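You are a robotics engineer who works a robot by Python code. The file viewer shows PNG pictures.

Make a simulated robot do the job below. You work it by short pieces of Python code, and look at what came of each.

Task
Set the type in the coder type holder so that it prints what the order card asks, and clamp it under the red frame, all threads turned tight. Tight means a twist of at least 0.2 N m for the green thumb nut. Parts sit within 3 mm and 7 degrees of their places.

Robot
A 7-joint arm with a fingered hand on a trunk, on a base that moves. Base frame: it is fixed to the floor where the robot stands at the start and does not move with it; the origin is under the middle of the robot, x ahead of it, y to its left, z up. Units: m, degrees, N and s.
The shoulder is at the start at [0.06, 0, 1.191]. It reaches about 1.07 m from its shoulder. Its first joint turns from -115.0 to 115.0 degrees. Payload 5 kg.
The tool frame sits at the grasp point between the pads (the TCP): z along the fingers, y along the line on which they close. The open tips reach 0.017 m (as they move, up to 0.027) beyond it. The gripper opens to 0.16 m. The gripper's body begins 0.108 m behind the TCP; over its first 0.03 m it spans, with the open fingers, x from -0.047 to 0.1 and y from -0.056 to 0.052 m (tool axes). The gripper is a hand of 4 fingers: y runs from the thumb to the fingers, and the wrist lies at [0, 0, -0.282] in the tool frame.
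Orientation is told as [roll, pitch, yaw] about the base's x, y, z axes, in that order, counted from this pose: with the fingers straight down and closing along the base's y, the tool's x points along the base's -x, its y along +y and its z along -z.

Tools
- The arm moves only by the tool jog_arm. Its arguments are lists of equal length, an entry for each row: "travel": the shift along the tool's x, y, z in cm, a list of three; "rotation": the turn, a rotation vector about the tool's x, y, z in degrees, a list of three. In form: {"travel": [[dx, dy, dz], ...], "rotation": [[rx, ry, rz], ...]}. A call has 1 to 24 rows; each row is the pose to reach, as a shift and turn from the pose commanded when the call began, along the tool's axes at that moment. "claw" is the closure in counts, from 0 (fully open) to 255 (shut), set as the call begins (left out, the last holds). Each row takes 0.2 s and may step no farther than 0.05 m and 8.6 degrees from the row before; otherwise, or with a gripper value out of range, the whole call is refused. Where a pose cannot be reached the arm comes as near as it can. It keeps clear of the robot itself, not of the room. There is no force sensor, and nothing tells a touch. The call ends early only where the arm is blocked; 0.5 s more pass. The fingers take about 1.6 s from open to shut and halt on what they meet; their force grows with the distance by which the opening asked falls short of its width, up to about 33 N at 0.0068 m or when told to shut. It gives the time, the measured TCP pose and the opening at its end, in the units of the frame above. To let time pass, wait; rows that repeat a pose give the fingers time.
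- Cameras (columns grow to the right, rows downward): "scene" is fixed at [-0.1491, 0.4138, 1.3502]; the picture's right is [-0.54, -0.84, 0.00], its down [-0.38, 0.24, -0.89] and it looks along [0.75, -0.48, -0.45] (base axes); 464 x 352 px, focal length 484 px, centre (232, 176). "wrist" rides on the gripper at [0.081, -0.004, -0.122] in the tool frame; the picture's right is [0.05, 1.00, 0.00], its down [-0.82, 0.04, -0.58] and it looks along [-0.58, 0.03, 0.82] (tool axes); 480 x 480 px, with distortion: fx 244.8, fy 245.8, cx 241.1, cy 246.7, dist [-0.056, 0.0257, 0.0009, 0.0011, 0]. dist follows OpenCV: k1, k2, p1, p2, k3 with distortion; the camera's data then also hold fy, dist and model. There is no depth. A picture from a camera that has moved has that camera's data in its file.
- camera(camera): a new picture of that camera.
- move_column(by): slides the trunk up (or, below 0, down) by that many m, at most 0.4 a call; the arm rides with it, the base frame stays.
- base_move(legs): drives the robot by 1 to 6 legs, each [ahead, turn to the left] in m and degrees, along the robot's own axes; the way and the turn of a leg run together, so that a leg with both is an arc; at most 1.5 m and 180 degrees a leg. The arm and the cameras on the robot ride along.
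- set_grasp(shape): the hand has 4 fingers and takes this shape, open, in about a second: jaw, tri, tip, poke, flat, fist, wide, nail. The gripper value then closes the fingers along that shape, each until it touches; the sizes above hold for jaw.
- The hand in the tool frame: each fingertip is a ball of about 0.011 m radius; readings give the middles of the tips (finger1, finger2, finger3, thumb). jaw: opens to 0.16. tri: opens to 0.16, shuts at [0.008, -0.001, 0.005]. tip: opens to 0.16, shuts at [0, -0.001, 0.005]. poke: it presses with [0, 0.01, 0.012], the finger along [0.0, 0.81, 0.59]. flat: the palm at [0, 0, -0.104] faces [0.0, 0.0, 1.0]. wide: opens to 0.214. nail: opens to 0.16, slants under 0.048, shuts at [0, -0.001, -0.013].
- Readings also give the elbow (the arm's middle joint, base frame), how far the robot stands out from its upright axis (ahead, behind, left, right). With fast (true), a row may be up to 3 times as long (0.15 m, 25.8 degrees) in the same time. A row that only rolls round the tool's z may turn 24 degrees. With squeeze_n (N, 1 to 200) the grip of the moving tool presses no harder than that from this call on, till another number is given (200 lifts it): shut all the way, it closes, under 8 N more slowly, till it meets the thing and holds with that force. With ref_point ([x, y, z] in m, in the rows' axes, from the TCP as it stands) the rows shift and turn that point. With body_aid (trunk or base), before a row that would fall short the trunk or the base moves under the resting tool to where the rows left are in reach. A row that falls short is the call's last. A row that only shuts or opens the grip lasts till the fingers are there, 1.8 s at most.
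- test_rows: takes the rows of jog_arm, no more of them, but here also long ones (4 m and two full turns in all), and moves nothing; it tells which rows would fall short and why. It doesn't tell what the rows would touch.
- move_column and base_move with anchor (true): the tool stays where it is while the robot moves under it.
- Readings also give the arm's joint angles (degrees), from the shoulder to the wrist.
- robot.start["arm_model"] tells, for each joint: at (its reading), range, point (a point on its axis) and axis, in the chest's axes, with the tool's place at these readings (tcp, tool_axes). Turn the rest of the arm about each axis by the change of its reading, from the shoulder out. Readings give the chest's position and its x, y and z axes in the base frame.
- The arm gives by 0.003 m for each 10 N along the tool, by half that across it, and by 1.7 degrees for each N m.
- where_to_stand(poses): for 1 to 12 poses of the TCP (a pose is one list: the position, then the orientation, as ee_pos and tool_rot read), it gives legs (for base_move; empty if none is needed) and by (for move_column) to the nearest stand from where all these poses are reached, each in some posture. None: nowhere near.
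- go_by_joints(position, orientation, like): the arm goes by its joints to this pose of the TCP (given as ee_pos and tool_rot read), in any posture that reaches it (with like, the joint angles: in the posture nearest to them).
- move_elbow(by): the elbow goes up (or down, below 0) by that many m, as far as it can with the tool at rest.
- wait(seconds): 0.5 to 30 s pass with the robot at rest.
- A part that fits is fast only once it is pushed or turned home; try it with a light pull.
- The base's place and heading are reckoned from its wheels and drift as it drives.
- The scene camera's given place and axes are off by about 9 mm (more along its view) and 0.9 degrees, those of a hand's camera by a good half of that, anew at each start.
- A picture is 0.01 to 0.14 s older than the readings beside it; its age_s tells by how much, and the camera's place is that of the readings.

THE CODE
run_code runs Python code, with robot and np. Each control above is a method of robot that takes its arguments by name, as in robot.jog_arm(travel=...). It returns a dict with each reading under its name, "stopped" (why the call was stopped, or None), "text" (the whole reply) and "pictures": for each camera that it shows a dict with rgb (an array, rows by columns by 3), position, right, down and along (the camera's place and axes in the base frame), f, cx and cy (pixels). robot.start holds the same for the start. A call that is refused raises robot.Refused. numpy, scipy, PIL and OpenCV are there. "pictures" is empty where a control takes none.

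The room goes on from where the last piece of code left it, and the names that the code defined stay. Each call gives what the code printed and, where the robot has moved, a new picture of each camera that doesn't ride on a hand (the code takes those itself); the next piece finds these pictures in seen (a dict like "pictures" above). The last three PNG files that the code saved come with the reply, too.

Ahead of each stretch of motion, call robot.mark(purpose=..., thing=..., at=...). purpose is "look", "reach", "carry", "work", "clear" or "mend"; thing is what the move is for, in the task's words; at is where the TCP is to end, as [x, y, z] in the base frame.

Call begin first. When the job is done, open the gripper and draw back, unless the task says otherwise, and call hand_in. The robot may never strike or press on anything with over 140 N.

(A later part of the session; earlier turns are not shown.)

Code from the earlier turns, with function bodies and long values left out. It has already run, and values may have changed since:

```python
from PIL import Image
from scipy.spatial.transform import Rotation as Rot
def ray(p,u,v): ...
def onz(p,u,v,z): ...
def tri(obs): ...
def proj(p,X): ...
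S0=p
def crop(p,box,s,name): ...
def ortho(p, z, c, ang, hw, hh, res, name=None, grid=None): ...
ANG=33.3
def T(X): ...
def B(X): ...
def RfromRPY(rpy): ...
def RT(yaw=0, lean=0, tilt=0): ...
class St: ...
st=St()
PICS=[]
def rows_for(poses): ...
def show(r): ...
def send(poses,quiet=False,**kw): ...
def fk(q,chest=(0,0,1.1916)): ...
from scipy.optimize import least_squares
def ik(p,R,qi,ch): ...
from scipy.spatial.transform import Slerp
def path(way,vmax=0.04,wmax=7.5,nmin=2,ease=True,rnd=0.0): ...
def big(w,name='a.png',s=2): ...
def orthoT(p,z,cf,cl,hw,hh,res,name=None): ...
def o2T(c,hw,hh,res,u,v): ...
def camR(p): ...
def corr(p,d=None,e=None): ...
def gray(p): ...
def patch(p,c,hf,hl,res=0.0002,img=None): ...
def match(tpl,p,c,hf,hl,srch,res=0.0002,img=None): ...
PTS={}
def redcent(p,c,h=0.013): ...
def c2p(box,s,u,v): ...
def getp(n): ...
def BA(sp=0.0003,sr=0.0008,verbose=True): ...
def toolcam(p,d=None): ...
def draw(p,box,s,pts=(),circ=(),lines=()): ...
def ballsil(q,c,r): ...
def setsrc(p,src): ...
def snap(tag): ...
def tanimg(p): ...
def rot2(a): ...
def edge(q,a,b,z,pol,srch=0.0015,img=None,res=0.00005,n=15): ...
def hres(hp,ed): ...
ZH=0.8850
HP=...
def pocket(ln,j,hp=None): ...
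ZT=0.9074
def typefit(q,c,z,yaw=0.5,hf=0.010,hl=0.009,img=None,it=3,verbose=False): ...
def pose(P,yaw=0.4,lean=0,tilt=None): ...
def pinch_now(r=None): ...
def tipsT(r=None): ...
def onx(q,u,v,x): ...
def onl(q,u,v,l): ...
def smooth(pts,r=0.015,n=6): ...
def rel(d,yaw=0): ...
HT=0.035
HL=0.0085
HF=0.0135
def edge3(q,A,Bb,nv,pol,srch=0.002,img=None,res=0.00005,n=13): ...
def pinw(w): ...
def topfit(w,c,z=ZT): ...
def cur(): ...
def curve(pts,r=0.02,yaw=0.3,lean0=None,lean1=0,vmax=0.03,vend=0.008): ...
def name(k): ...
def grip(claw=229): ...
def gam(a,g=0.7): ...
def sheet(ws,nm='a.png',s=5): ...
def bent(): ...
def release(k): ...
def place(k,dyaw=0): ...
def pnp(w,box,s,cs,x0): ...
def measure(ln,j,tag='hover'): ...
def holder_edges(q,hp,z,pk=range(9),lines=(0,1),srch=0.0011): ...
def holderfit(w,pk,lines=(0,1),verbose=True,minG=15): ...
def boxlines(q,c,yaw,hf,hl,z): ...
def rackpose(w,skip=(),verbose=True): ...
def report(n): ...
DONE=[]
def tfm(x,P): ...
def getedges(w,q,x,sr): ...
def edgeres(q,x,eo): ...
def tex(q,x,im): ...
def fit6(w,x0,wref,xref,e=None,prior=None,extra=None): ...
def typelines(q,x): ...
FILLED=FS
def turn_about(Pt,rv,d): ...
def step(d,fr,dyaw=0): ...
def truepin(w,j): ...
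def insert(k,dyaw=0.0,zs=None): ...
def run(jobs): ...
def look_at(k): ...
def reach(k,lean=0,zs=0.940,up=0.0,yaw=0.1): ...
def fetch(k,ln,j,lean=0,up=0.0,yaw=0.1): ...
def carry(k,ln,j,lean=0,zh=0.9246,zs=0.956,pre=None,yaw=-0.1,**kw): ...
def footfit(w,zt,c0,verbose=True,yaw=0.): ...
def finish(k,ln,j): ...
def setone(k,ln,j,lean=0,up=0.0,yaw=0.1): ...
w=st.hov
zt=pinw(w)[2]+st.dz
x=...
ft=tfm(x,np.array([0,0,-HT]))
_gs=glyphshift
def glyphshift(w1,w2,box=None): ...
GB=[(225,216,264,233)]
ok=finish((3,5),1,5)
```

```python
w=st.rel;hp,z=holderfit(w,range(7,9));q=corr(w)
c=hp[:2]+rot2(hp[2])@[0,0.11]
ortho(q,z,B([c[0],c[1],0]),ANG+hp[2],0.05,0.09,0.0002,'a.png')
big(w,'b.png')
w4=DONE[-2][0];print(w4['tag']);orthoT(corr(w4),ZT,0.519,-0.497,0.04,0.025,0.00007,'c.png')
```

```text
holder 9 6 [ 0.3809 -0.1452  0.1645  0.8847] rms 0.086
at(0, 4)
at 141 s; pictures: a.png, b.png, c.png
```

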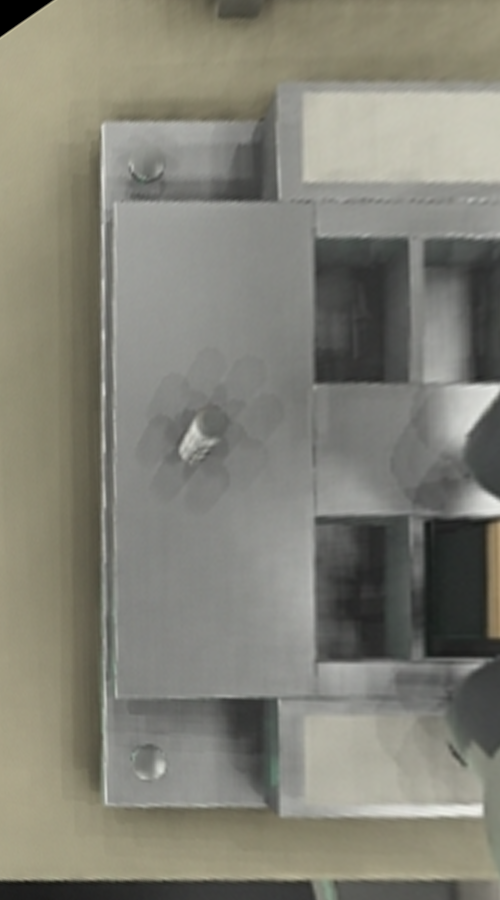

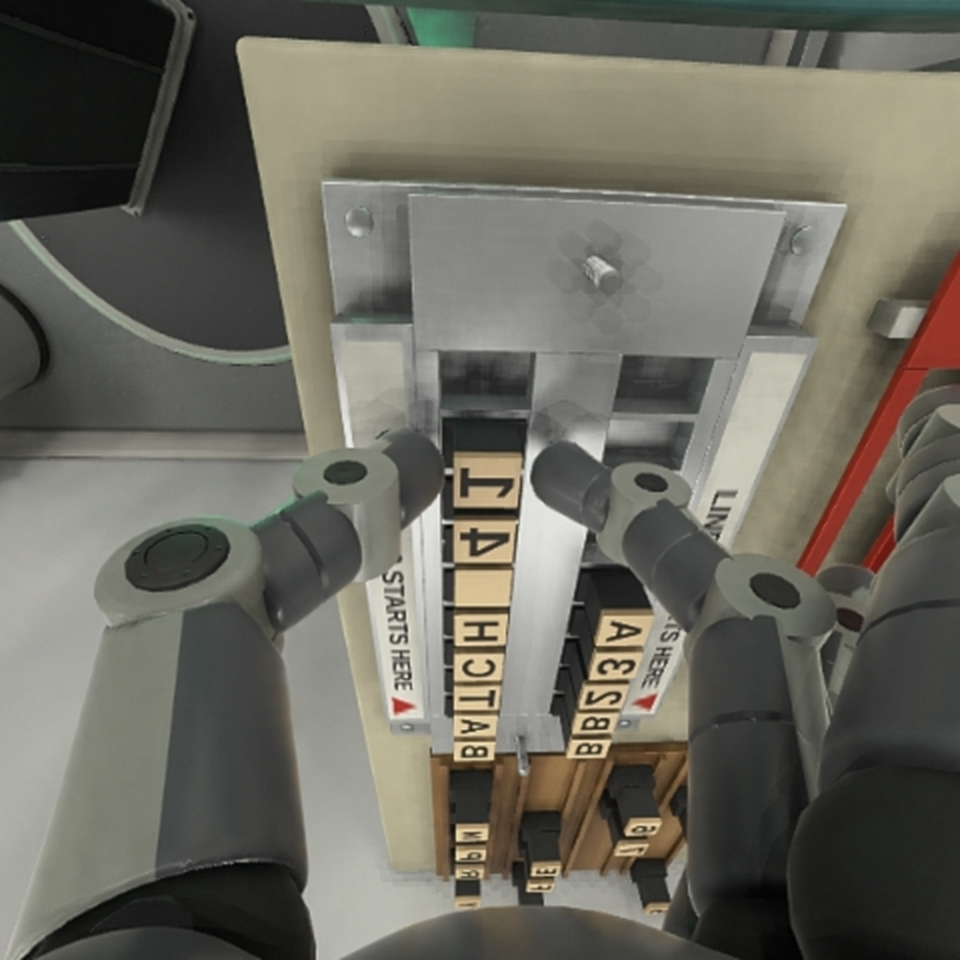

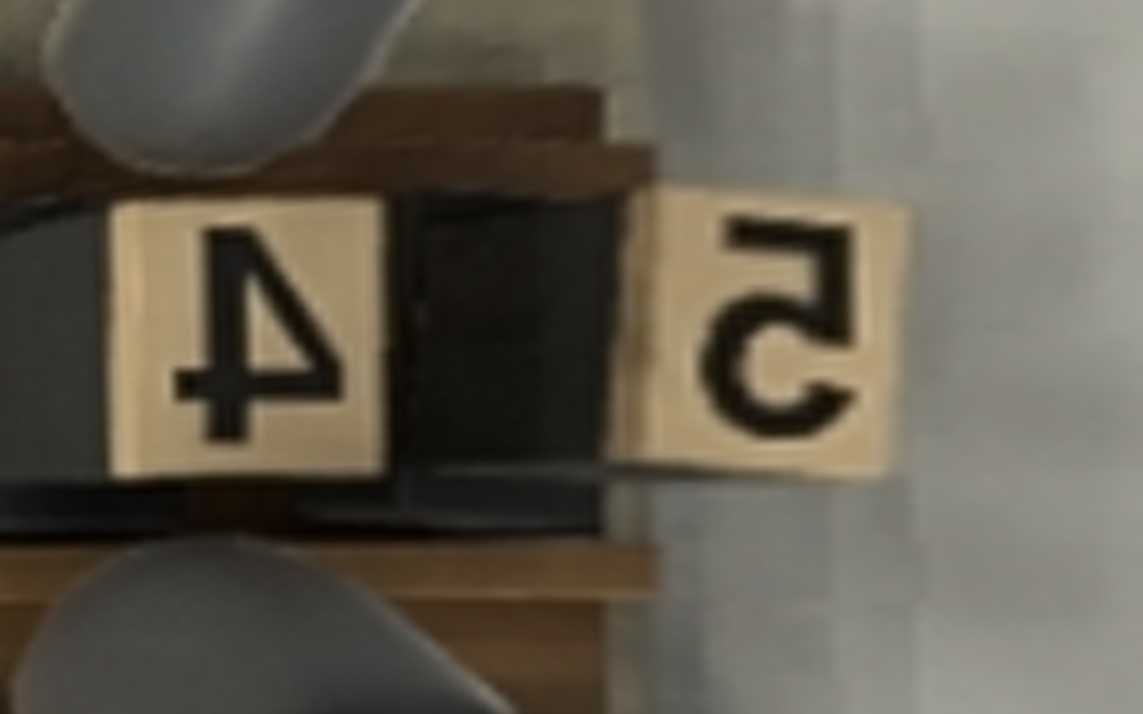

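```python
def yel(w): a=w['rgb'].astype(np.float32);return (a[...,0]+a[...,1])/2-a[...,2]
# name, axis of the normal, coordinate, span, polarity along +axis, channel
XE=[['lab1l',1,0.0993,(0.056,0.069),-1,'y'],['lab2l',1,0.0993,(-0.069,-0.056),-1,'y'],['lab1o',0,0.0715,(0.088,0.097),-1,'y'],['lab1i',0,0.0533,(0.088,0.097),1,'y'],
    ['end1',0,0.0497,(0.107,0.118),-1,'g'],['end2',0,-0.0497,(0.107,0.118),1,'g'],['bar1',0,0.0735,(0.090,0.102),1,'y'],['lab1e',1,0.1040,(0.056,0.069),-1,'g']]
def xedges(w,q,hp,z,sr):
    out=[];Rm=rot2(hp[2])
    for nm,ax,c,sp,pol,ch in XE:
        A,Bb=[np.r_[hp[:2]+Rm@([c,s_] if ax==0 else [s_,c]),z] for s_ in sp];nv=np.r_[Rm[:,ax],0]
        s,g=edge3(q,A,Bb,nv,pol,sr,yel(w) if ch=='y' else gray(w));out.append((nm,ax,c,((A+Bb)/2+s*nv)[:2],g,s))
    return out
for ww in (DONE[-1][1],st.seat,st.rel,DONE[-2][1],DONE[-2][2]):
    hp,z=holderfit(ww,range(8 if any(ww is x for x in (DONE[-1][1],st.seat,st.rel)) else 7,9));print([(e[0],round(e[5]*1000,2),round(e[4])) for e in xedges(ww,corr(ww),hp,z,0.0012)])
```

```text
holder 8 4 [ 0.3802 -0.146   0.2004  0.8854] rms 0.111
[('lab1l', np.float64(0.1), 6), ('lab2l', np.float64(-0.15), 6), ('lab1o', np.float64(-0.2), 4), ('lab1i', np.float64(0.3), 5), ('end1', np.float64(0.05), 81), ('end2', np.float64(-0.15), 74), ('bar1', np.float64(0.35), 9), ('lab1e', np.float64(0.4), 95)]
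holder 7 4 [ 0.3815 -0.1452  0.3853  0.8845] rms 0.05
[('lab1l', np.float64(-0.1), 5), ('lab2l', np.float64(0.0), 6), ('lab1o', np.float64(-0.15), 4), ('lab1i', np.float64(0.45), 4), ('end1', np.float64(0.05), 89), ('end2', np.float64(-0.05), 123), ('bar1', np.float64(0.1), 8), ('lab1e', np.float64(0.35), 81)]
holder 7 4 [ 0.3811 -0.1452  0.2818  0.8849] rms 0.063
[('lab1l', np.float64(0.1), 6), ('lab2l', np.float64(-0.1), 6), ('lab1o', np.float64(-0.25), 5), ('lab1i', np.float64(0.25), 5), ('end1', np.float64(-0.05), 85), ('end2', np.float64(0.15), 113), ('bar1', np.float64(0.0), 10), ('lab1e', np.float64(0.55), 73)]
holder 12 6 [ 0.3818 -0.1471  0.3792  0.8859] rms 0.053
[('lab1l', np.float64(0.1), 8), ('lab2l', np.float64(0.15), 7), ('lab1o', np.float64(-0.1), 5), ('lab1i', np.float64(0.05), 6), ('end1', np.float64(0.05), 101), ('end2', np.float64(-0.05), 116), ('bar1', np.float64(0.1), 10), ('lab1e', np.float64(0.5), 122)]
holder 12 6 [ 0.3806 -0.1457  0.4522  0.8851] rms 0.061
[('lab1l', np.float64(0.0), 8), ('lab2l', np.float64(0.15), 8), ('lab1o', np.float64(-0.05), 5), ('lab1i', np.float64(0.2), 6), ('end1', np.float64(0.15), 94), ('end2', np.float64(0.0), 89), ('bar1', np.float64(0.35), 10), ('lab1e', np.float64(0.35), 120)]
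at 141 s; pictures: none, as the robot has not moved
```

```python
XE[2][2]=0.07135;XE[3][2]=0.05355;XE[6][2]=0.0737;XE[7][2]=0.10443
def holderfit(w,pk,lines=(0,1),verbose=True,minG=15):
    q=corr(w);x=np.r_[HP[:3],ZH];pk=list(pk);usex=len(pk)<=2
    for it,sr in enumerate((0.0035,0.0012,0.001)):
        hp=HP.copy();hp[:3]=x[:3]
        ed=[e for e in holder_edges(q,hp,x[3],pk,lines,sr) if e[4]>minG and abs(e[5])<sr-0.00006]
        xe=[e for e in xedges(w,q,hp,x[3],sr) if e[4]>(3 if e[0] not in('end1','end2','lab1e') else 20) and abs(e[5])<sr-0.00006] if usex else []
        o=T(q['position']);z0=x[3]
        def f(y):
            h=HP.copy();h[:3]=y[:3];up=lambda P:o[:2]+(P-o[:2])*(o[2]-y[3])/(o[2]-z0)
            e2=[(a,b,c,up(P),g,s) for a,b,c,P,g,s in ed]
            rx=[((rot2(y[2]).T@(up(P)-y[:2]))[ax]-c)/0.0002 for nm,ax,c,P,g,s in xe]
            return np.r_[(hres(h,e2)-y[4])/0.00015,rx,(y[3]-ZH)/0.0008,(y[2]-HP[2])/0.2,y[4]/0.0002,(y[:2]-HP[:2])/0.003]
        s=least_squares(f,np.r_[x,0],loss='soft_l1',x_scale=[1e-3,1e-3,1,1e-3,1e-3]);x=s.x[:4]
    hp=HP.copy();hp[:3]=x[:3];nf=sum(e[2][1]=='f' for e in ed)+sum(e[1]==0 for e in xe);n=len(ed)+len(xe)
    if verbose: print('holder',n,nf,x.round(5),'rms',round(float(np.sqrt(np.mean(s.fun**2))*.15),3))
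    assert nf>=2 and n-nf>=2
    st.hfit=(hp,x[3])
    return hp,x[3]
def overlay(ln,j,nm='c.png'):
    w=st.hov;q=corr(w);hp,z=st.hfit;zb=pinw(w)[2]+st.dz-HT
    Image.fromarray(gam(draw(w,(195,165,305,265),9,lines=[boxlines(q,pocket(ln,j,hp),hp[2],hp[5],hp[6],z),boxlines(q,st.foot[0],st.foot[1],HF,HL,zb)[:]]),0.6)).save(nm)
PTS[('t',0,5)]=np.array([0.5197,-0.5124,ZT])
if fetch((0,5),1,8,10,0.0003,yaw=-3.5): overlay(1,8);sheet([st.at,st.hov])
```

```text
type [ 0.5214 -0.5119] pinch [ 0.5198 -0.5112  0.9075] err [1.5 0.3]
type [ 0.5219 -0.5141] pinch [ 0.5215 -0.5126  0.9076] err [ 0.4 -0.4]
few glyphs 0
20 0.0187 [[0.0293, 0.1081, -0.0014], [-0.0002, 0.0174, 0.0051], [-0.0302, 0.0951, 0.0038], [0.0003, -0.0214, 0.0025]] [10.3, -11.7, 45.3, 143.3, -15.7, 49.8, -9.6]
shift from grip (np.float64(0.2), np.float64(0.6), 0.98)
foot [ 0.3514 -0.06  ] yaw -0.9 w 27.0 g [39, 39, 43, 46] plate dl -0.50 yaw 0.5
holder 8 5 [ 0.381  -0.146   0.2985  0.8854] rms 0.055
pinch [ 0.3519 -0.058   0.9242] pocket [ 0.3527 -0.0586] nominal [ 0.3546 -0.0597] err mm [1.23 1.47]
at 150 s; pictures: scene, c.png, a.png
```

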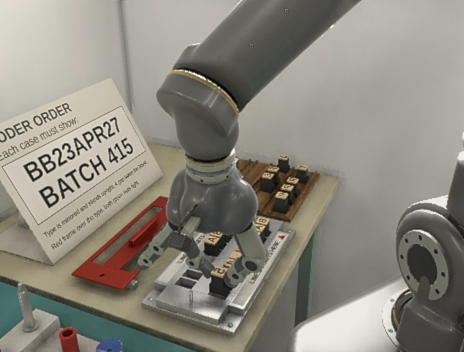

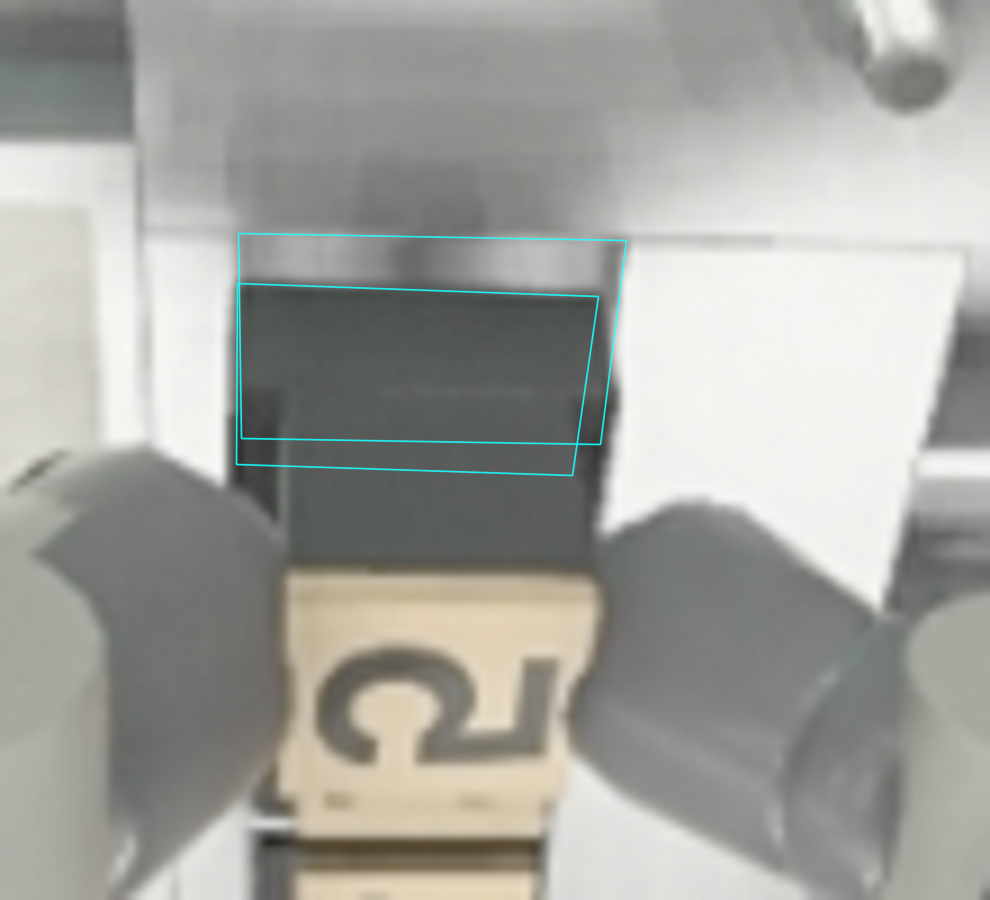

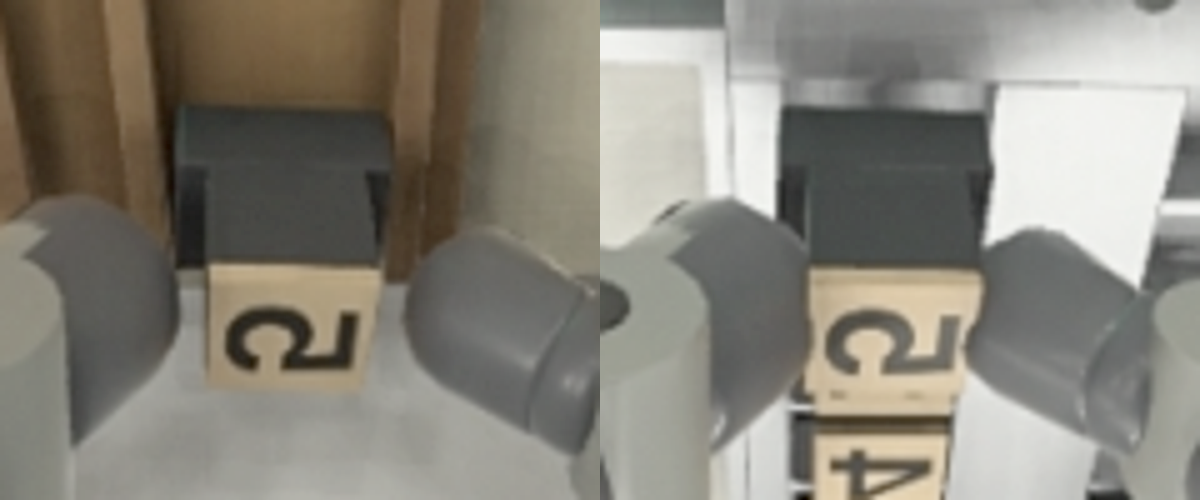

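```python
if finish((0,5),1,8):
    n0=len(DONE)
    for a in [((3,1),0,5,-8,0.0003),((3,2),0,6,-8,0.0005)]:
        if not setone(*a): overlay(a[1],a[2]);break
    report(len(DONE)-n0+1)
```

```text
in: shift (np.float64(0.0), np.float64(0.0), 0.99) dz 0.3
seat: shift (np.float64(0.0), np.float64(0.0), 0.99) dz -1.9
ok True
t 152.8 T [ 0.3535 -0.0558  0.9052] cmd [ 0.3549 -0.0543  0.9069] rot [2.7, -10.1, -56.2] w 0.0267 stop None
rel shift (np.float64(-1.0), np.float64(0.2), 0.98) top [ 0.3557 -0.0579]
===== type P line 1 pocket 6
type [ 0.3581 -0.3759] pinch [ 0.3586 -0.376   0.9076] err [-0.5 -0.8]
rack 5 cam err mm [0.08 0.99 0.18] deg [ 0.04 -0.02 -0.08] sd z 0.30 rms 0.47
13 0.0182 [[0.0303, 0.0981, 0.0038], [0.0002, 0.0167, 0.0062], [-0.03, 0.0993, 0.0031], [-0.0001, -0.021, 0.0034]] [12.3, 3.4, 25.5, 130.9, -5.1, 54.6, -41.1]
shift from grip (np.float64(0.2), np.float64(0.8), 0.98)
foot [ 0.4085 -0.1268] yaw 1.1 w 27.1 g [19, 17, 54, 42] plate dl -0.28 yaw -0.6
holder 12 6 [ 0.3811 -0.1473  0.248   0.8847] rms 0.054
pinch [ 0.4089 -0.1267  0.9233] pocket [ 0.4088 -0.1253] nominal [ 0.4106 -0.1251] err mm [0.36 1.42]
in: shift (np.float64(0.0), np.float64(0.0), 1.0) dz -0.1
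seat: shift (np.float64(0.0), np.float64(0.2), 0.99) dz -0.5
ok True
t 162.6 T [ 0.4097 -0.1227  0.9062] cmd [ 0.4102 -0.1228  0.9069] rot [2.5, 7.8, -56.4] w 0.0278 stop None
rel shift (np.float64(0.0), np.float64(0.2), 0.99) top [ 0.4103 -0.1243]
===== type R line 1 pocket 7
type [ 0.358  -0.4087] pinch [ 0.3583 -0.4093  0.9063] err [-0.4 -0.2]
rack 3 cam err mm [0.28 0.73 2.1 ] deg [ 0.02 -0.03 -0.06] sd z 0.30 rms 0.65
15 0.0163 [[0.0299, 0.1094, -0.003], [-0.0003, 0.019, 0.0055], [-0.0301, 0.1091, -0.0029], [-0.0006, -0.0205, 0.0039]] [11.1, 2.2, 27.4, 131.9, -4.3, 54.3, -38.5]
shift from grip (np.float64(2.2), np.float64(0.6), 0.97)
foot [ 0.4121 -0.1045] yaw 0.4 w 26.5 g [23, 11, 32, 47] plate dl -0.48 yaw 0.8
holder 16 9 [ 0.3831 -0.1465  0.3075  0.8851] rms 0.075
pinch [ 0.4116 -0.1045  0.9256] pocket [ 0.4107 -0.1026] nominal [ 0.4105 -0.1032] err mm [-1.32  1.87]
in: shift (np.float64(0.0), np.float64(0.0), 1.0) dz -1.8
seat: shift (np.float64(0.0), np.float64(0.0), 1.0) dz -0.4
ok True
t 172.6 T [ 0.4082 -0.1004  0.9073] cmd [ 0.4088 -0.101   0.9076] rot [2.5, 7.8, -56.4] w 0.0261 stop None
rel shift (np.float64(-0.6), np.float64(-0.4), 0.98) top [ 0.4096 -0.102 ]
at 173 s; pictures: scene, b.png
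```

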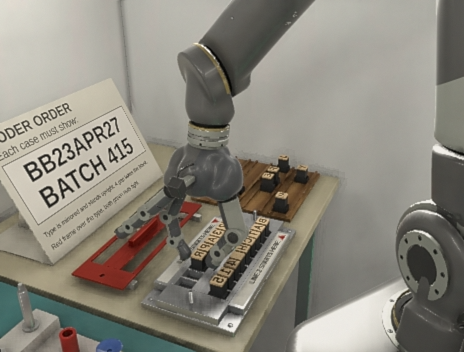

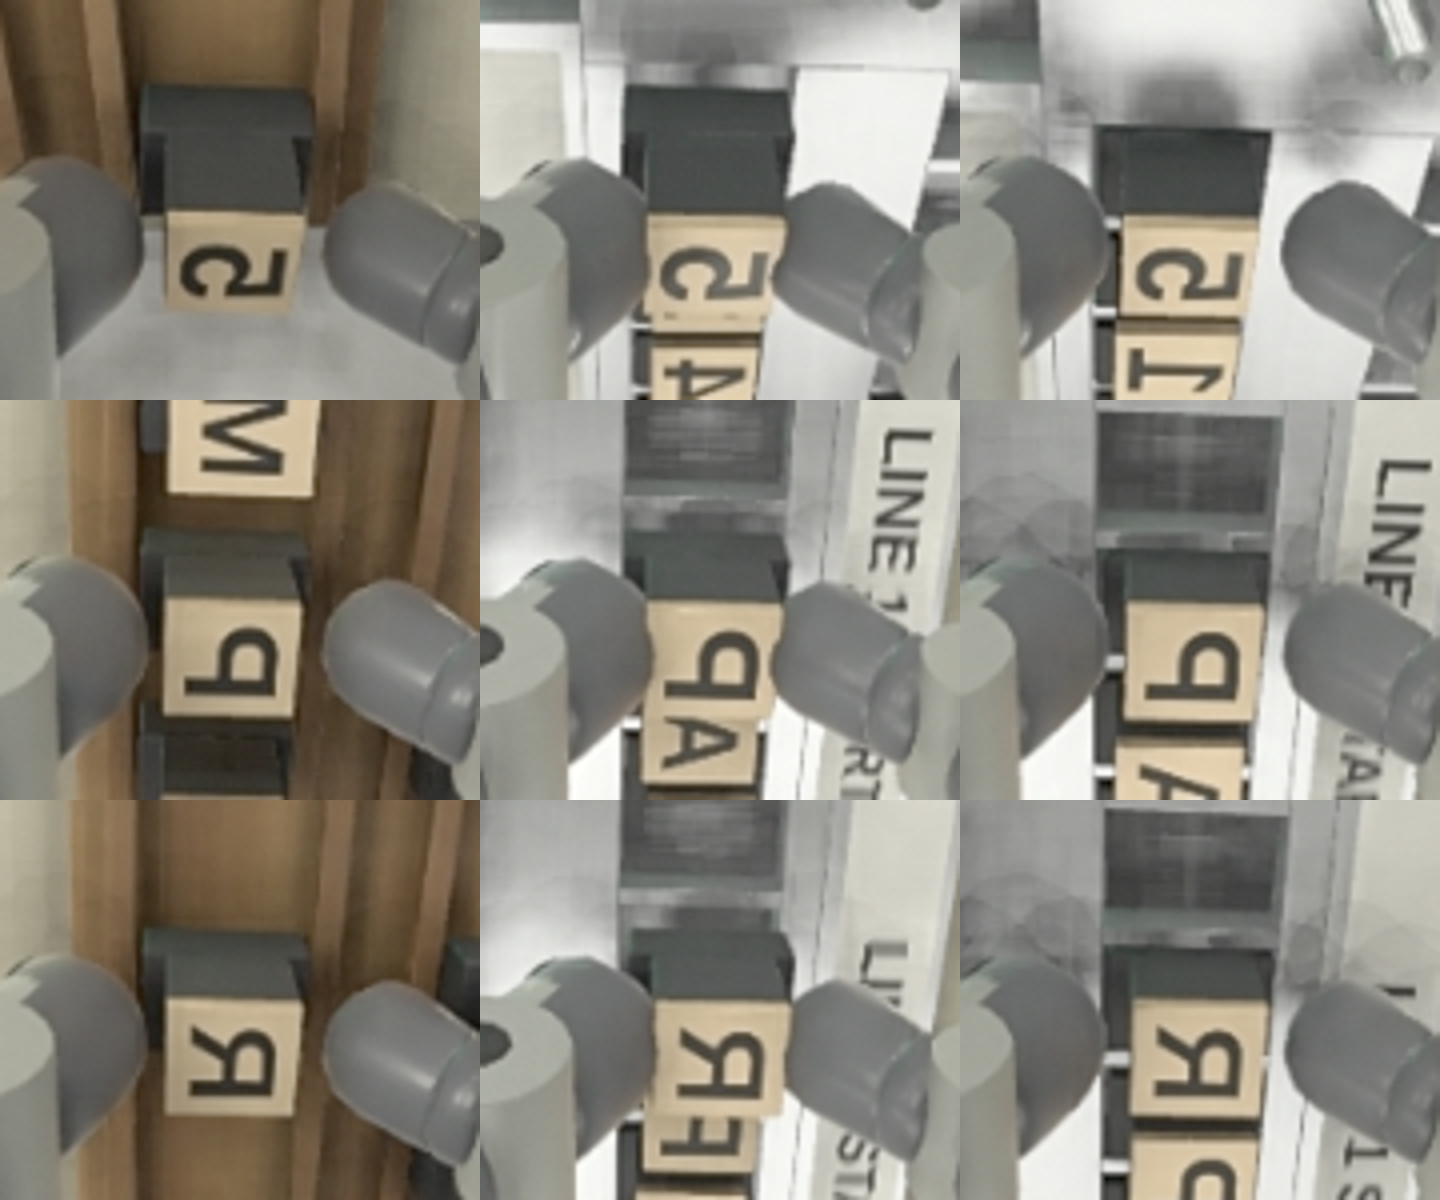

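```python
if setone((0,1),0,7):
    report(1);print('===== 7')
    if fetch((1,1),0,8): overlay(0,8);big(st.at,'a.png')
else: overlay(0,7)
```

```text
===== type 2 line 1 pocket 8
type [ 0.5185 -0.3737] pinch [ 0.5198 -0.3743  0.9074] err [-1.3  0.6]
type [ 0.5185 -0.3737] pinch [ 0.5198 -0.3743  0.9074] err [-1.3  0.6]
few glyphs 1
15 0.0166 [[0.0292, 0.1088, -0.0031], [-0.0003, 0.0193, 0.0068], [-0.03, 0.1084, -0.0026], [-0.0007, -0.0216, 0.0035]] [4.1, -0.2, 29.7, 134.0, -12.8, 50.9, -21.7]
shift from grip (np.float64(2.4), np.float64(0.2), 0.97)
foot [ 0.4101 -0.0797] yaw 1.5 w 26.8 g [24, 23, 48, 49] plate dl -0.25 yaw 1.5
holder 12 7 [ 0.3829 -0.1449  0.4124  0.8841] rms 0.123
pinch [ 0.4105 -0.0803  0.9233] pocket [ 0.4102 -0.079 ] nominal [ 0.4104 -0.0813] err mm [0.16 0.68]
in: shift (np.float64(0.4), np.float64(0.0), 0.98) dz -0.3
seat: shift (np.float64(-0.6), np.float64(0.2), 0.98) dz 0.7
ok True
t 183.2 T [ 0.41   -0.081   0.9057] cmd [ 0.4099 -0.0795  0.9068] rot [2.5, 0.0, -57.9] w 0.0265 stop None
rel shift (np.float64(0.0), np.float64(-0.2), 0.99) top [ 0.4103 -0.0812]
===== 7
type [ 0.4649 -0.3744] pinch [ 0.4656 -0.3752  0.906 ] err [-0.7  0.8]
rack 3 cam err mm [1.03 0.42 0.54] deg [-0.02 -0.02  0.02] sd z 0.28 rms 0.37
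15 0.0187 [[0.0305, 0.1018, 0.0021], [0.0, 0.0173, 0.0048], [-0.0305, 0.095, 0.0043], [0.0, -0.0199, 0.0035]] [3.4, -0.3, 32.5, 134.5, -12.7, 50.4, -17.7]
shift from grip (np.float64(1.6), np.float64(1.0), 0.99)
foot [ 0.41   -0.0587] yaw 0.0 w 26.8 g [36, 33, 53, 51] plate dl -0.08 yaw 1.0
holder 8 5 [ 0.3817 -0.1457  0.2901  0.8851] rms 0.067
pinch [ 0.4099 -0.0589  0.9229] pocket [ 0.4091 -0.0581] nominal [ 0.4103 -0.0594] err mm [-0.86  0.66]
at 190 s; pictures: scene, b.png, c.png, a.png
```

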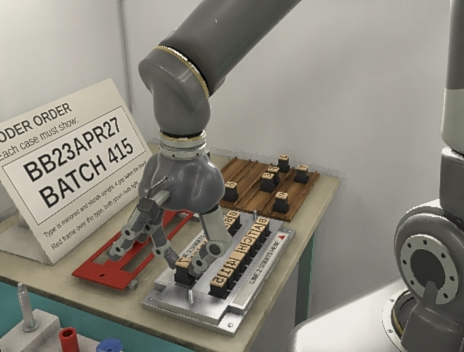

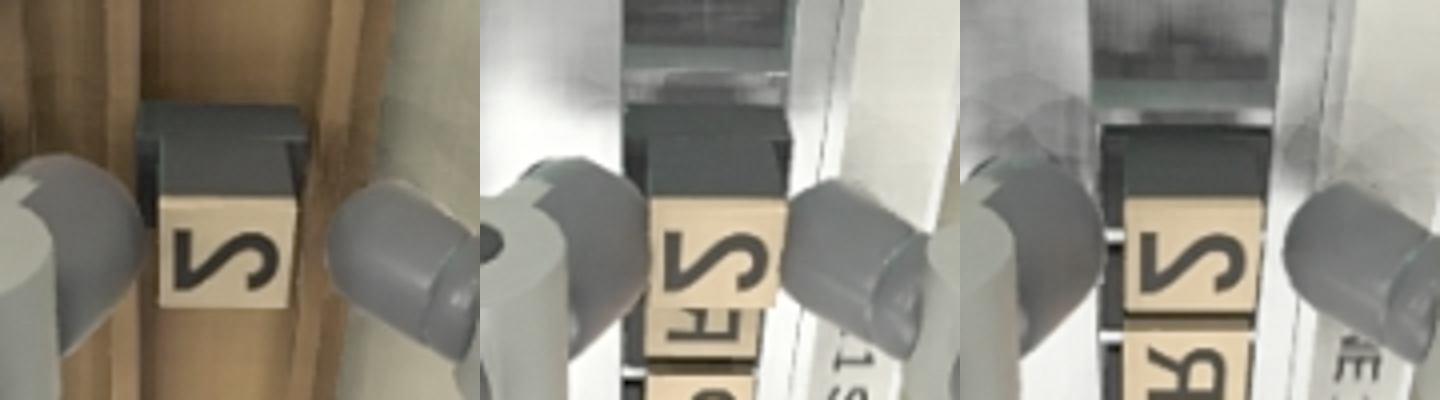

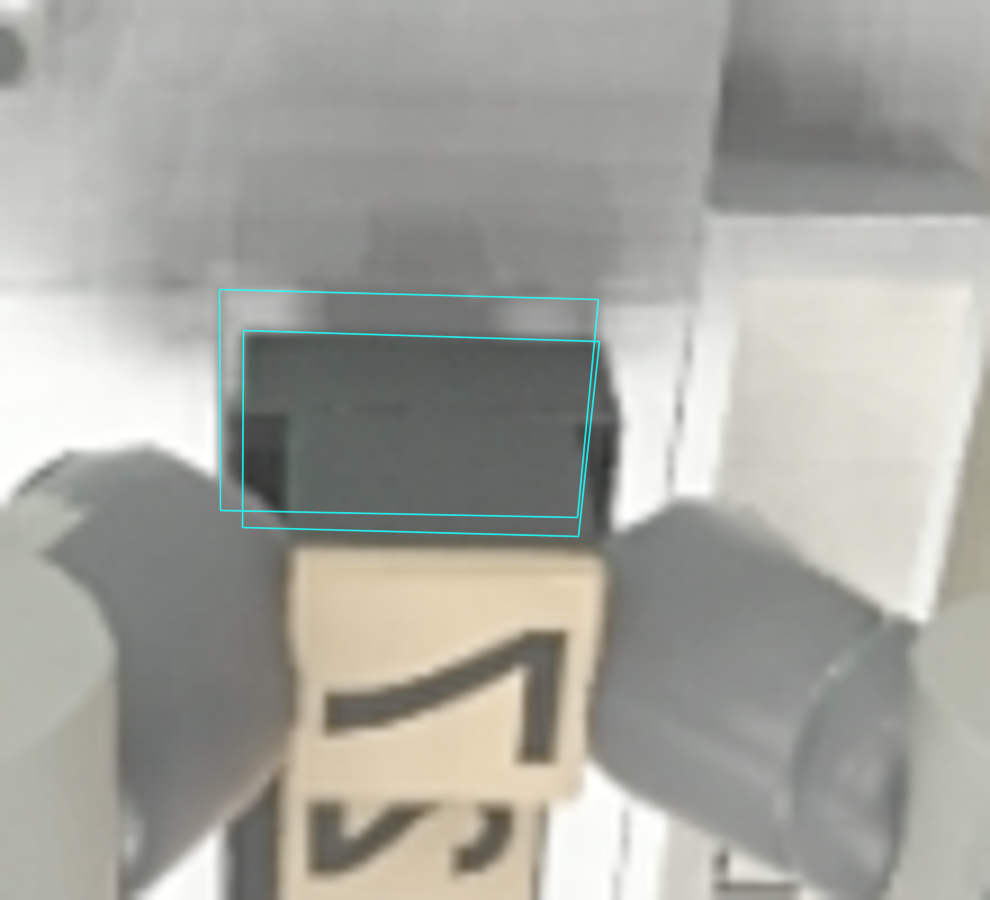

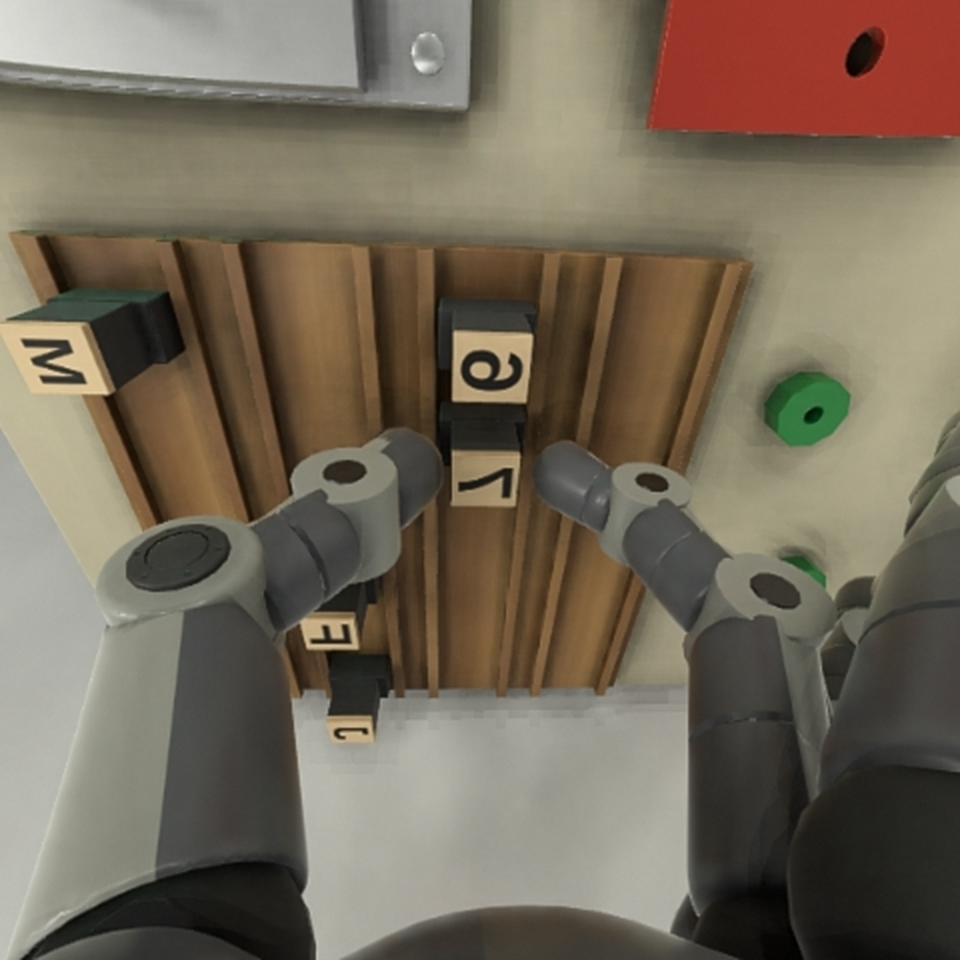

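```python
finish((1,1),0,8)
big(st.rel,'a.png')
print([(i,p['tag']) for i,p in enumerate(PICS)][-25:])
ws=[PICS[3],DONE[-1][1],DONE[-3][1],PICS[19]]
Image.fromarray(np.vstack([orthoT(corr(w),0.879,0.548,-0.15,0.16,0.06,0.0003) for w in ws]+[orthoT(corr(S0),0.879,0.548,-0.15,0.16,0.06,0.0003)])).save('c.png')
```

```text
in: shift (np.float64(0.0), np.float64(0.0), 1.0) dz 0.0
seat: shift (np.float64(0.0), np.float64(0.2), 1.0) dz -0.7
ok True
t 193.6 T [ 0.4076 -0.0569  0.9047] cmd [ 0.409  -0.0579  0.9057] rot [2.7, -0.1, -56.8] w 0.0274 stop None
rel shift (np.float64(0.2), np.float64(0.4), 0.99) top [ 0.41   -0.0579]
[(80, 'hover'), (81, 'in'), (82, 'seat'), (83, 'rel'), (84, 'at(3, 1)'), (85, 'hover'), (86, 'in'), (87, 'seat'), (88, 'rel'), (89, 'at(3, 2)'), (90, 'hover'), (91, 'in'), (92, 'seat'), (93, 'rel'), (94, 'at(0, 1)'), (95, 'at(0, 1)'), (96, 'hover'), (97, 'in'), (98, 'seat'), (99, 'rel'), (100, 'at(1, 1)'), (101, 'hover'), (102, 'in'), (103, 'seat'), (104, 'rel')]
at 194 s; pictures: scene, b.png, a.png, c.png
```

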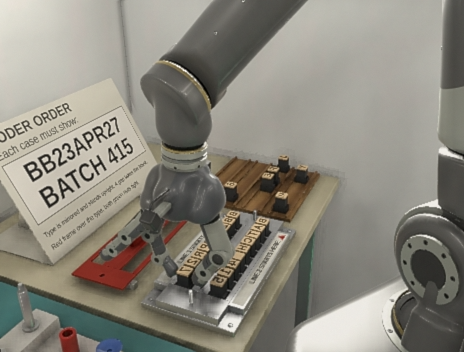

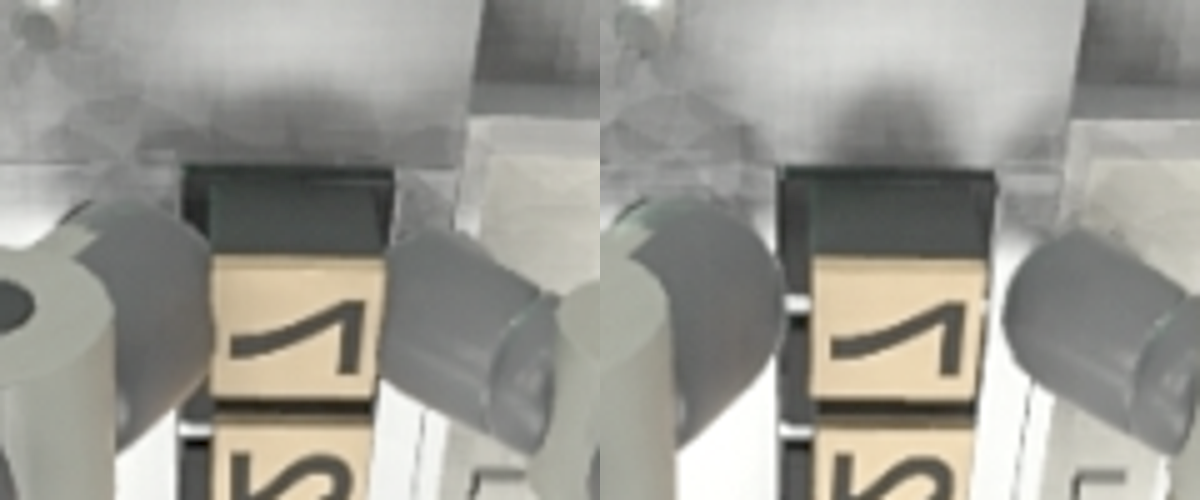

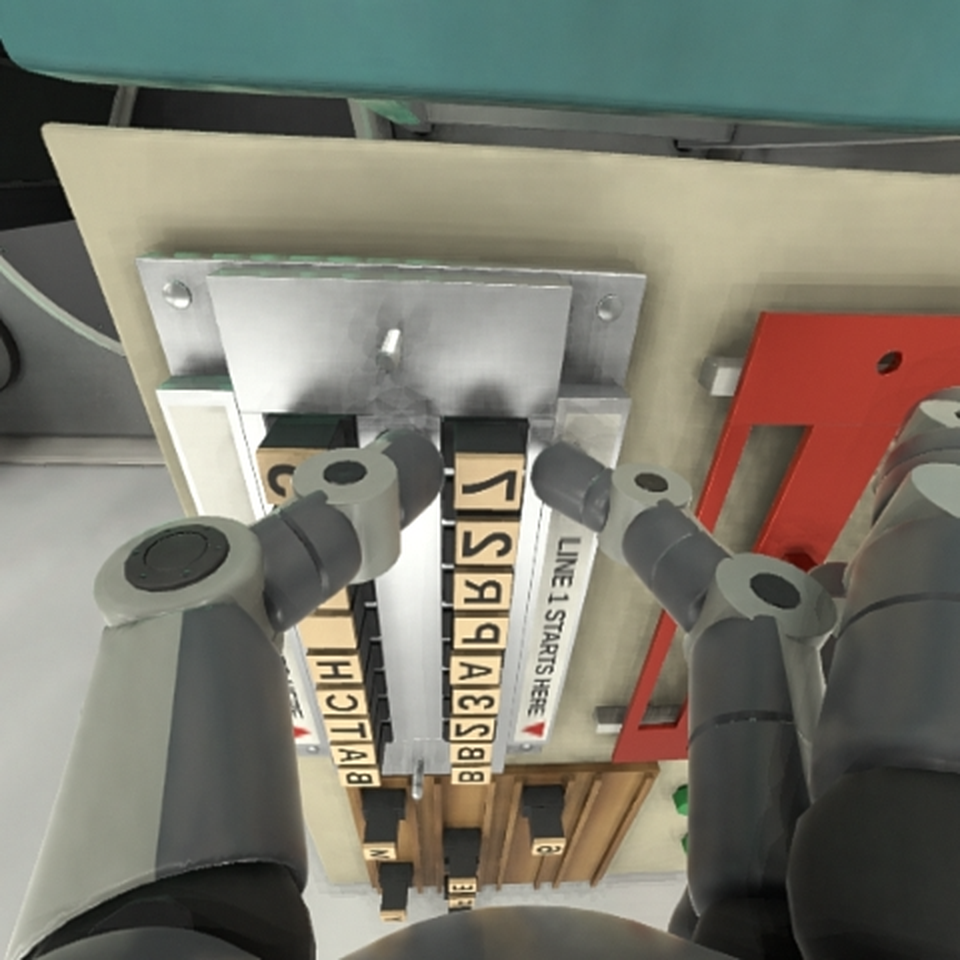

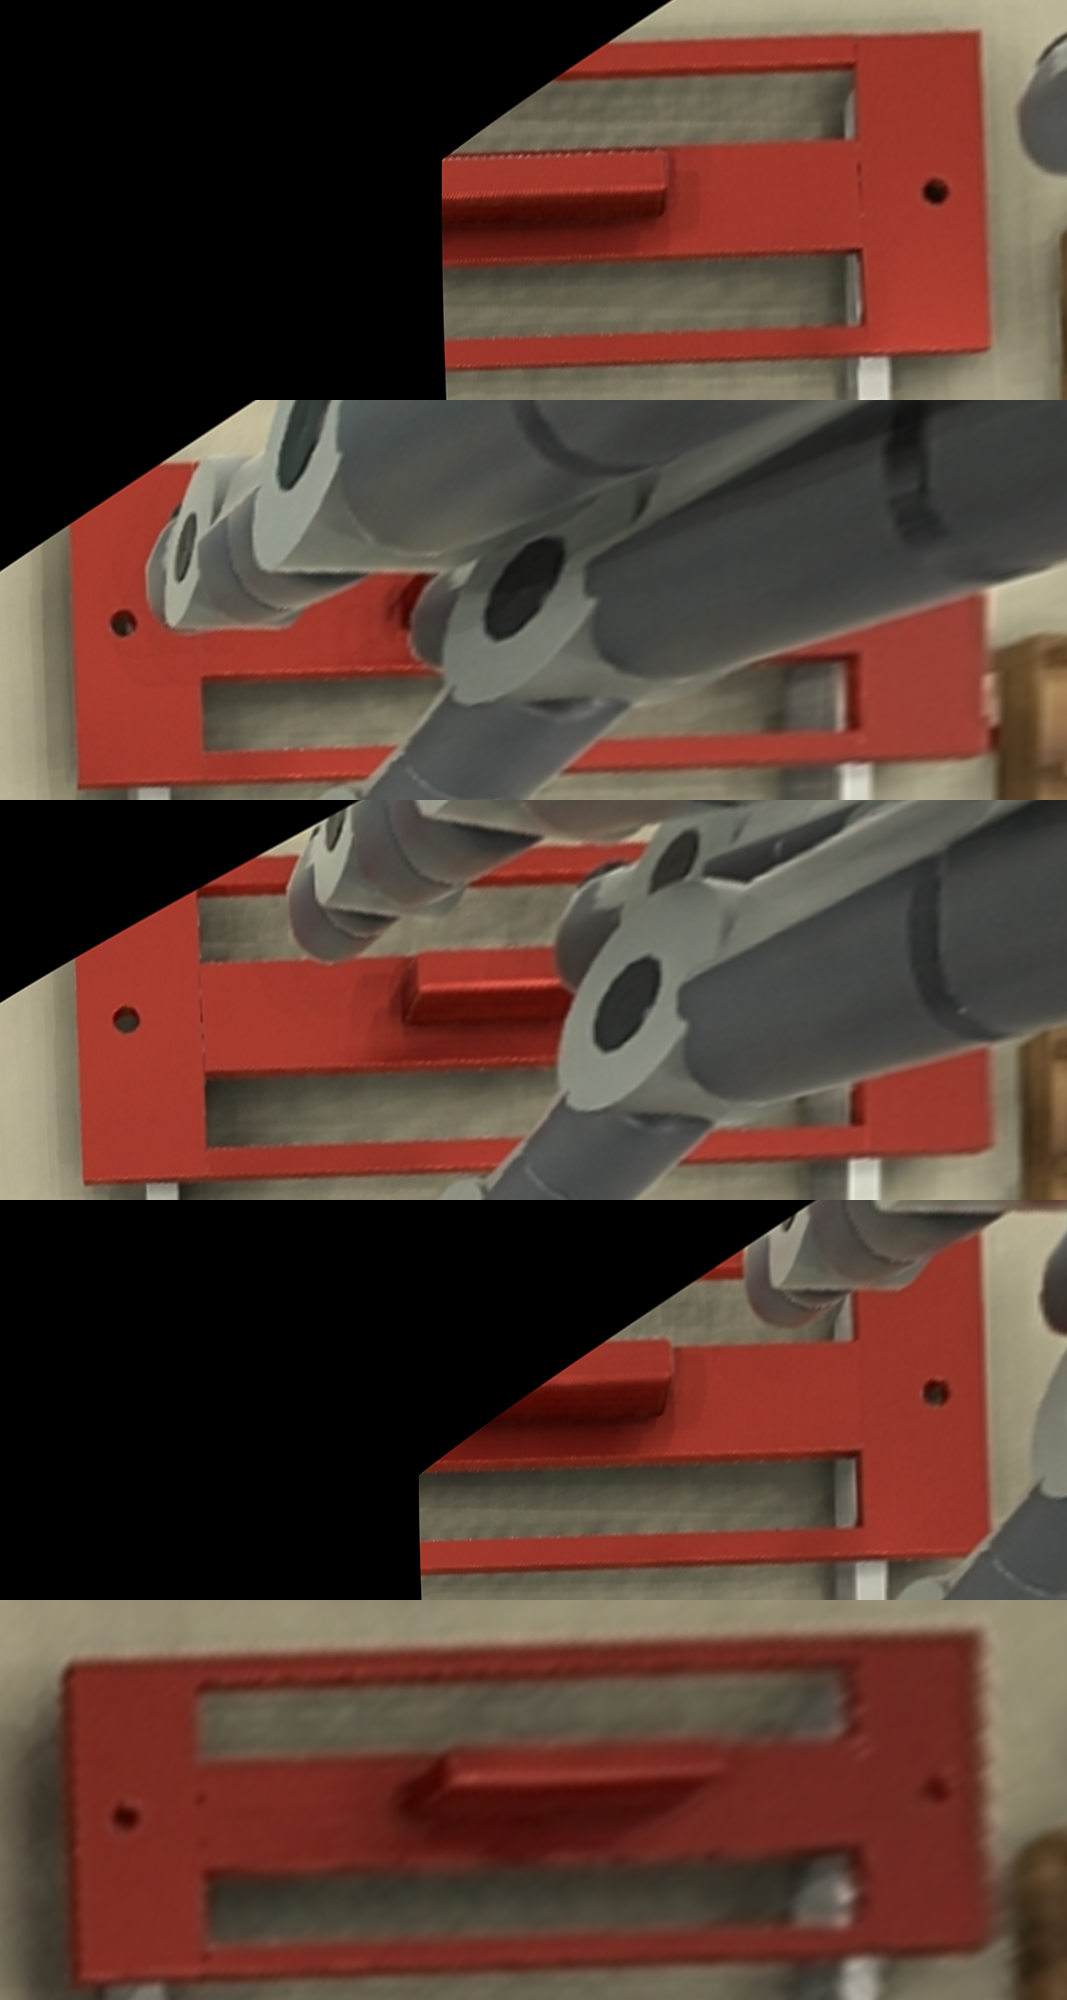

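```python
def RY(yaw,tilt=0): return Rot.from_euler('z',yaw,degrees=True).as_matrix()@RT(0,0,tilt)
MID=np.array([-0.0012,0.0005,0.005])    # the middle between the tips, tool frame
def curm(): return T(st.p+st.R@MID)
def midw(w): return T(w['ee']+RfromRPY(w['rpy'])@MID)
def yawof(R): y=T(R[:,1]);return np.degrees(np.arctan2(y[1],y[0]))
def curve2(pts,R1,r=0.015,vmax=0.035,vend=0.008,s0=0.025,s1=0.02,wmax=8.0):
    P=np.array([pts[0]]+(smooth(pts,r,8) if len(pts)>2 else [pts[1]]));s=np.r_[0,np.cumsum(np.linalg.norm(np.diff(P,axis=0),axis=1))];L=s[-1]
    sl=Slerp([0,1],Rot.from_matrix(np.array([st.R,R1])));A=np.degrees(Rot.from_matrix(st.R.T@R1).magnitude())
    U=lambda x:(lambda u:0.5*u+0.5*u*u*(3-2*u))(float(np.clip((x-s0)/max(L-s0-s1,1e-4),0,1)))
    ss=[];x=0
    while x<L-1e-6:
        d=min(vmax,vend*1.3+0.55*x,vend*0.6+0.42*(L-x))
        while (U(min(L,x+d))-U(x))*A>wmax: d*=0.95
        x=min(L,x+d);ss.append(x)
    if len(ss)>2 and ss[-1]-ss[-2]<0.0015 and (U(ss[-1])-U(ss[-3]))*A<wmax: ss.pop(-2)
    out=[]
    for x in ss:
        R=sl(U(x)).as_matrix();p=np.array([np.interp(x,s,P[:,k]) for k in range(3)]);out.append((B(p)-R@MID,R))
    return out
FC=np.array([0.5467,-0.1492]);FY=2.0
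p0=curm();tgt=np.r_[FC,0.918]
rows=curve2([p0,[p0[0],p0[1],0.945],[FC[0],FC[1],0.945],tgt],RY(90+FY,1.0),s0=0.028,s1=0.025)
tr,ro=rows_for(rows);print(len(rows),robot.test_rows(travel=tr,rotation=ro)['text'])
print([ (T(p+R@MID).round(3).tolist(),round(yawof(R))) for p,R in rows])
```

```text
16 every row is in reach
fingertips at the last pose, as now bent (base frame): [[0.445, 0.253, 0.933], [0.524, 0.193, 0.917], [0.493, 0.288, 0.934], [0.552, 0.153, 0.918]]
[([0.41, -0.059, 0.911], 0), ([0.41, -0.059, 0.927], 0), ([0.418, -0.065, 0.945], 7), ([0.431, -0.073, 0.945], 15), ([0.443, -0.081, 0.945], 23), ([0.453, -0.088, 0.945], 31), ([0.463, -0.094, 0.945], 39), ([0.473, -0.101, 0.945], 47), ([0.483, -0.107, 0.945], 55), ([0.493, -0.114, 0.945], 62), ([0.504, -0.121, 0.945], 70), ([0.515, -0.129, 0.945], 78), ([0.529, -0.138, 0.945], 86), ([0.546, -0.149, 0.938], 92), ([0.547, -0.149, 0.925], 92), ([0.547, -0.149, 0.918], 92)]
at 194 s; pictures: scene
```

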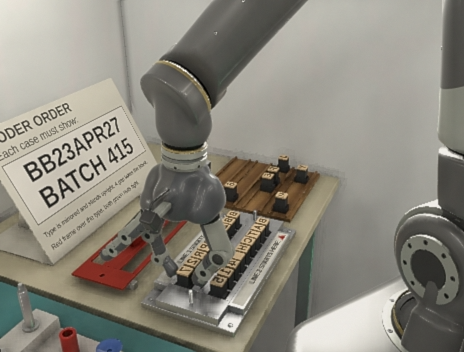

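```python
robot.mark(purpose='clear',thing='type 7',at=(st.p+[0,0,0.03]).tolist())
send([rel([0,0,0.012]),rel([0,0,0.030])],quiet=True)
robot.mark(purpose='reach',thing='red frame',at=(B(np.r_[FC,0.8895])-RY(92,1)@MID).tolist())
p0=curm();rows=curve2([p0,[FC[0],FC[1],0.94],tgt],RY(90+FY,1.0),s0=0.0,s1=0.02)
r=send(rows,claw=108);print(r['fingertips'],r['joint angles'])
w=snap('overF');big(w,'a.png',3);st.wF=w
orthoT(corr(w),0.879,0.548,-0.15,0.16,0.07,0.00022,'b.png')
```

```text
t 197.7 T [ 0.5445 -0.1506  0.9226] cmd [ 0.5455 -0.1498  0.923 ] rot [1.0, 0.2, 35.5] w 0.0913 stop None
[[0.0306, 0.1223, -0.0126], [-0.0003, 0.057, 0.0055], [-0.0301, 0.125, -0.0151], [-0.0003, -0.0583, 0.0045]] [10.4, 24.6, 36.6, 106.3, -34.0, 64.5, -109.7]
at 198 s; pictures: scene, a.png, b.png
```

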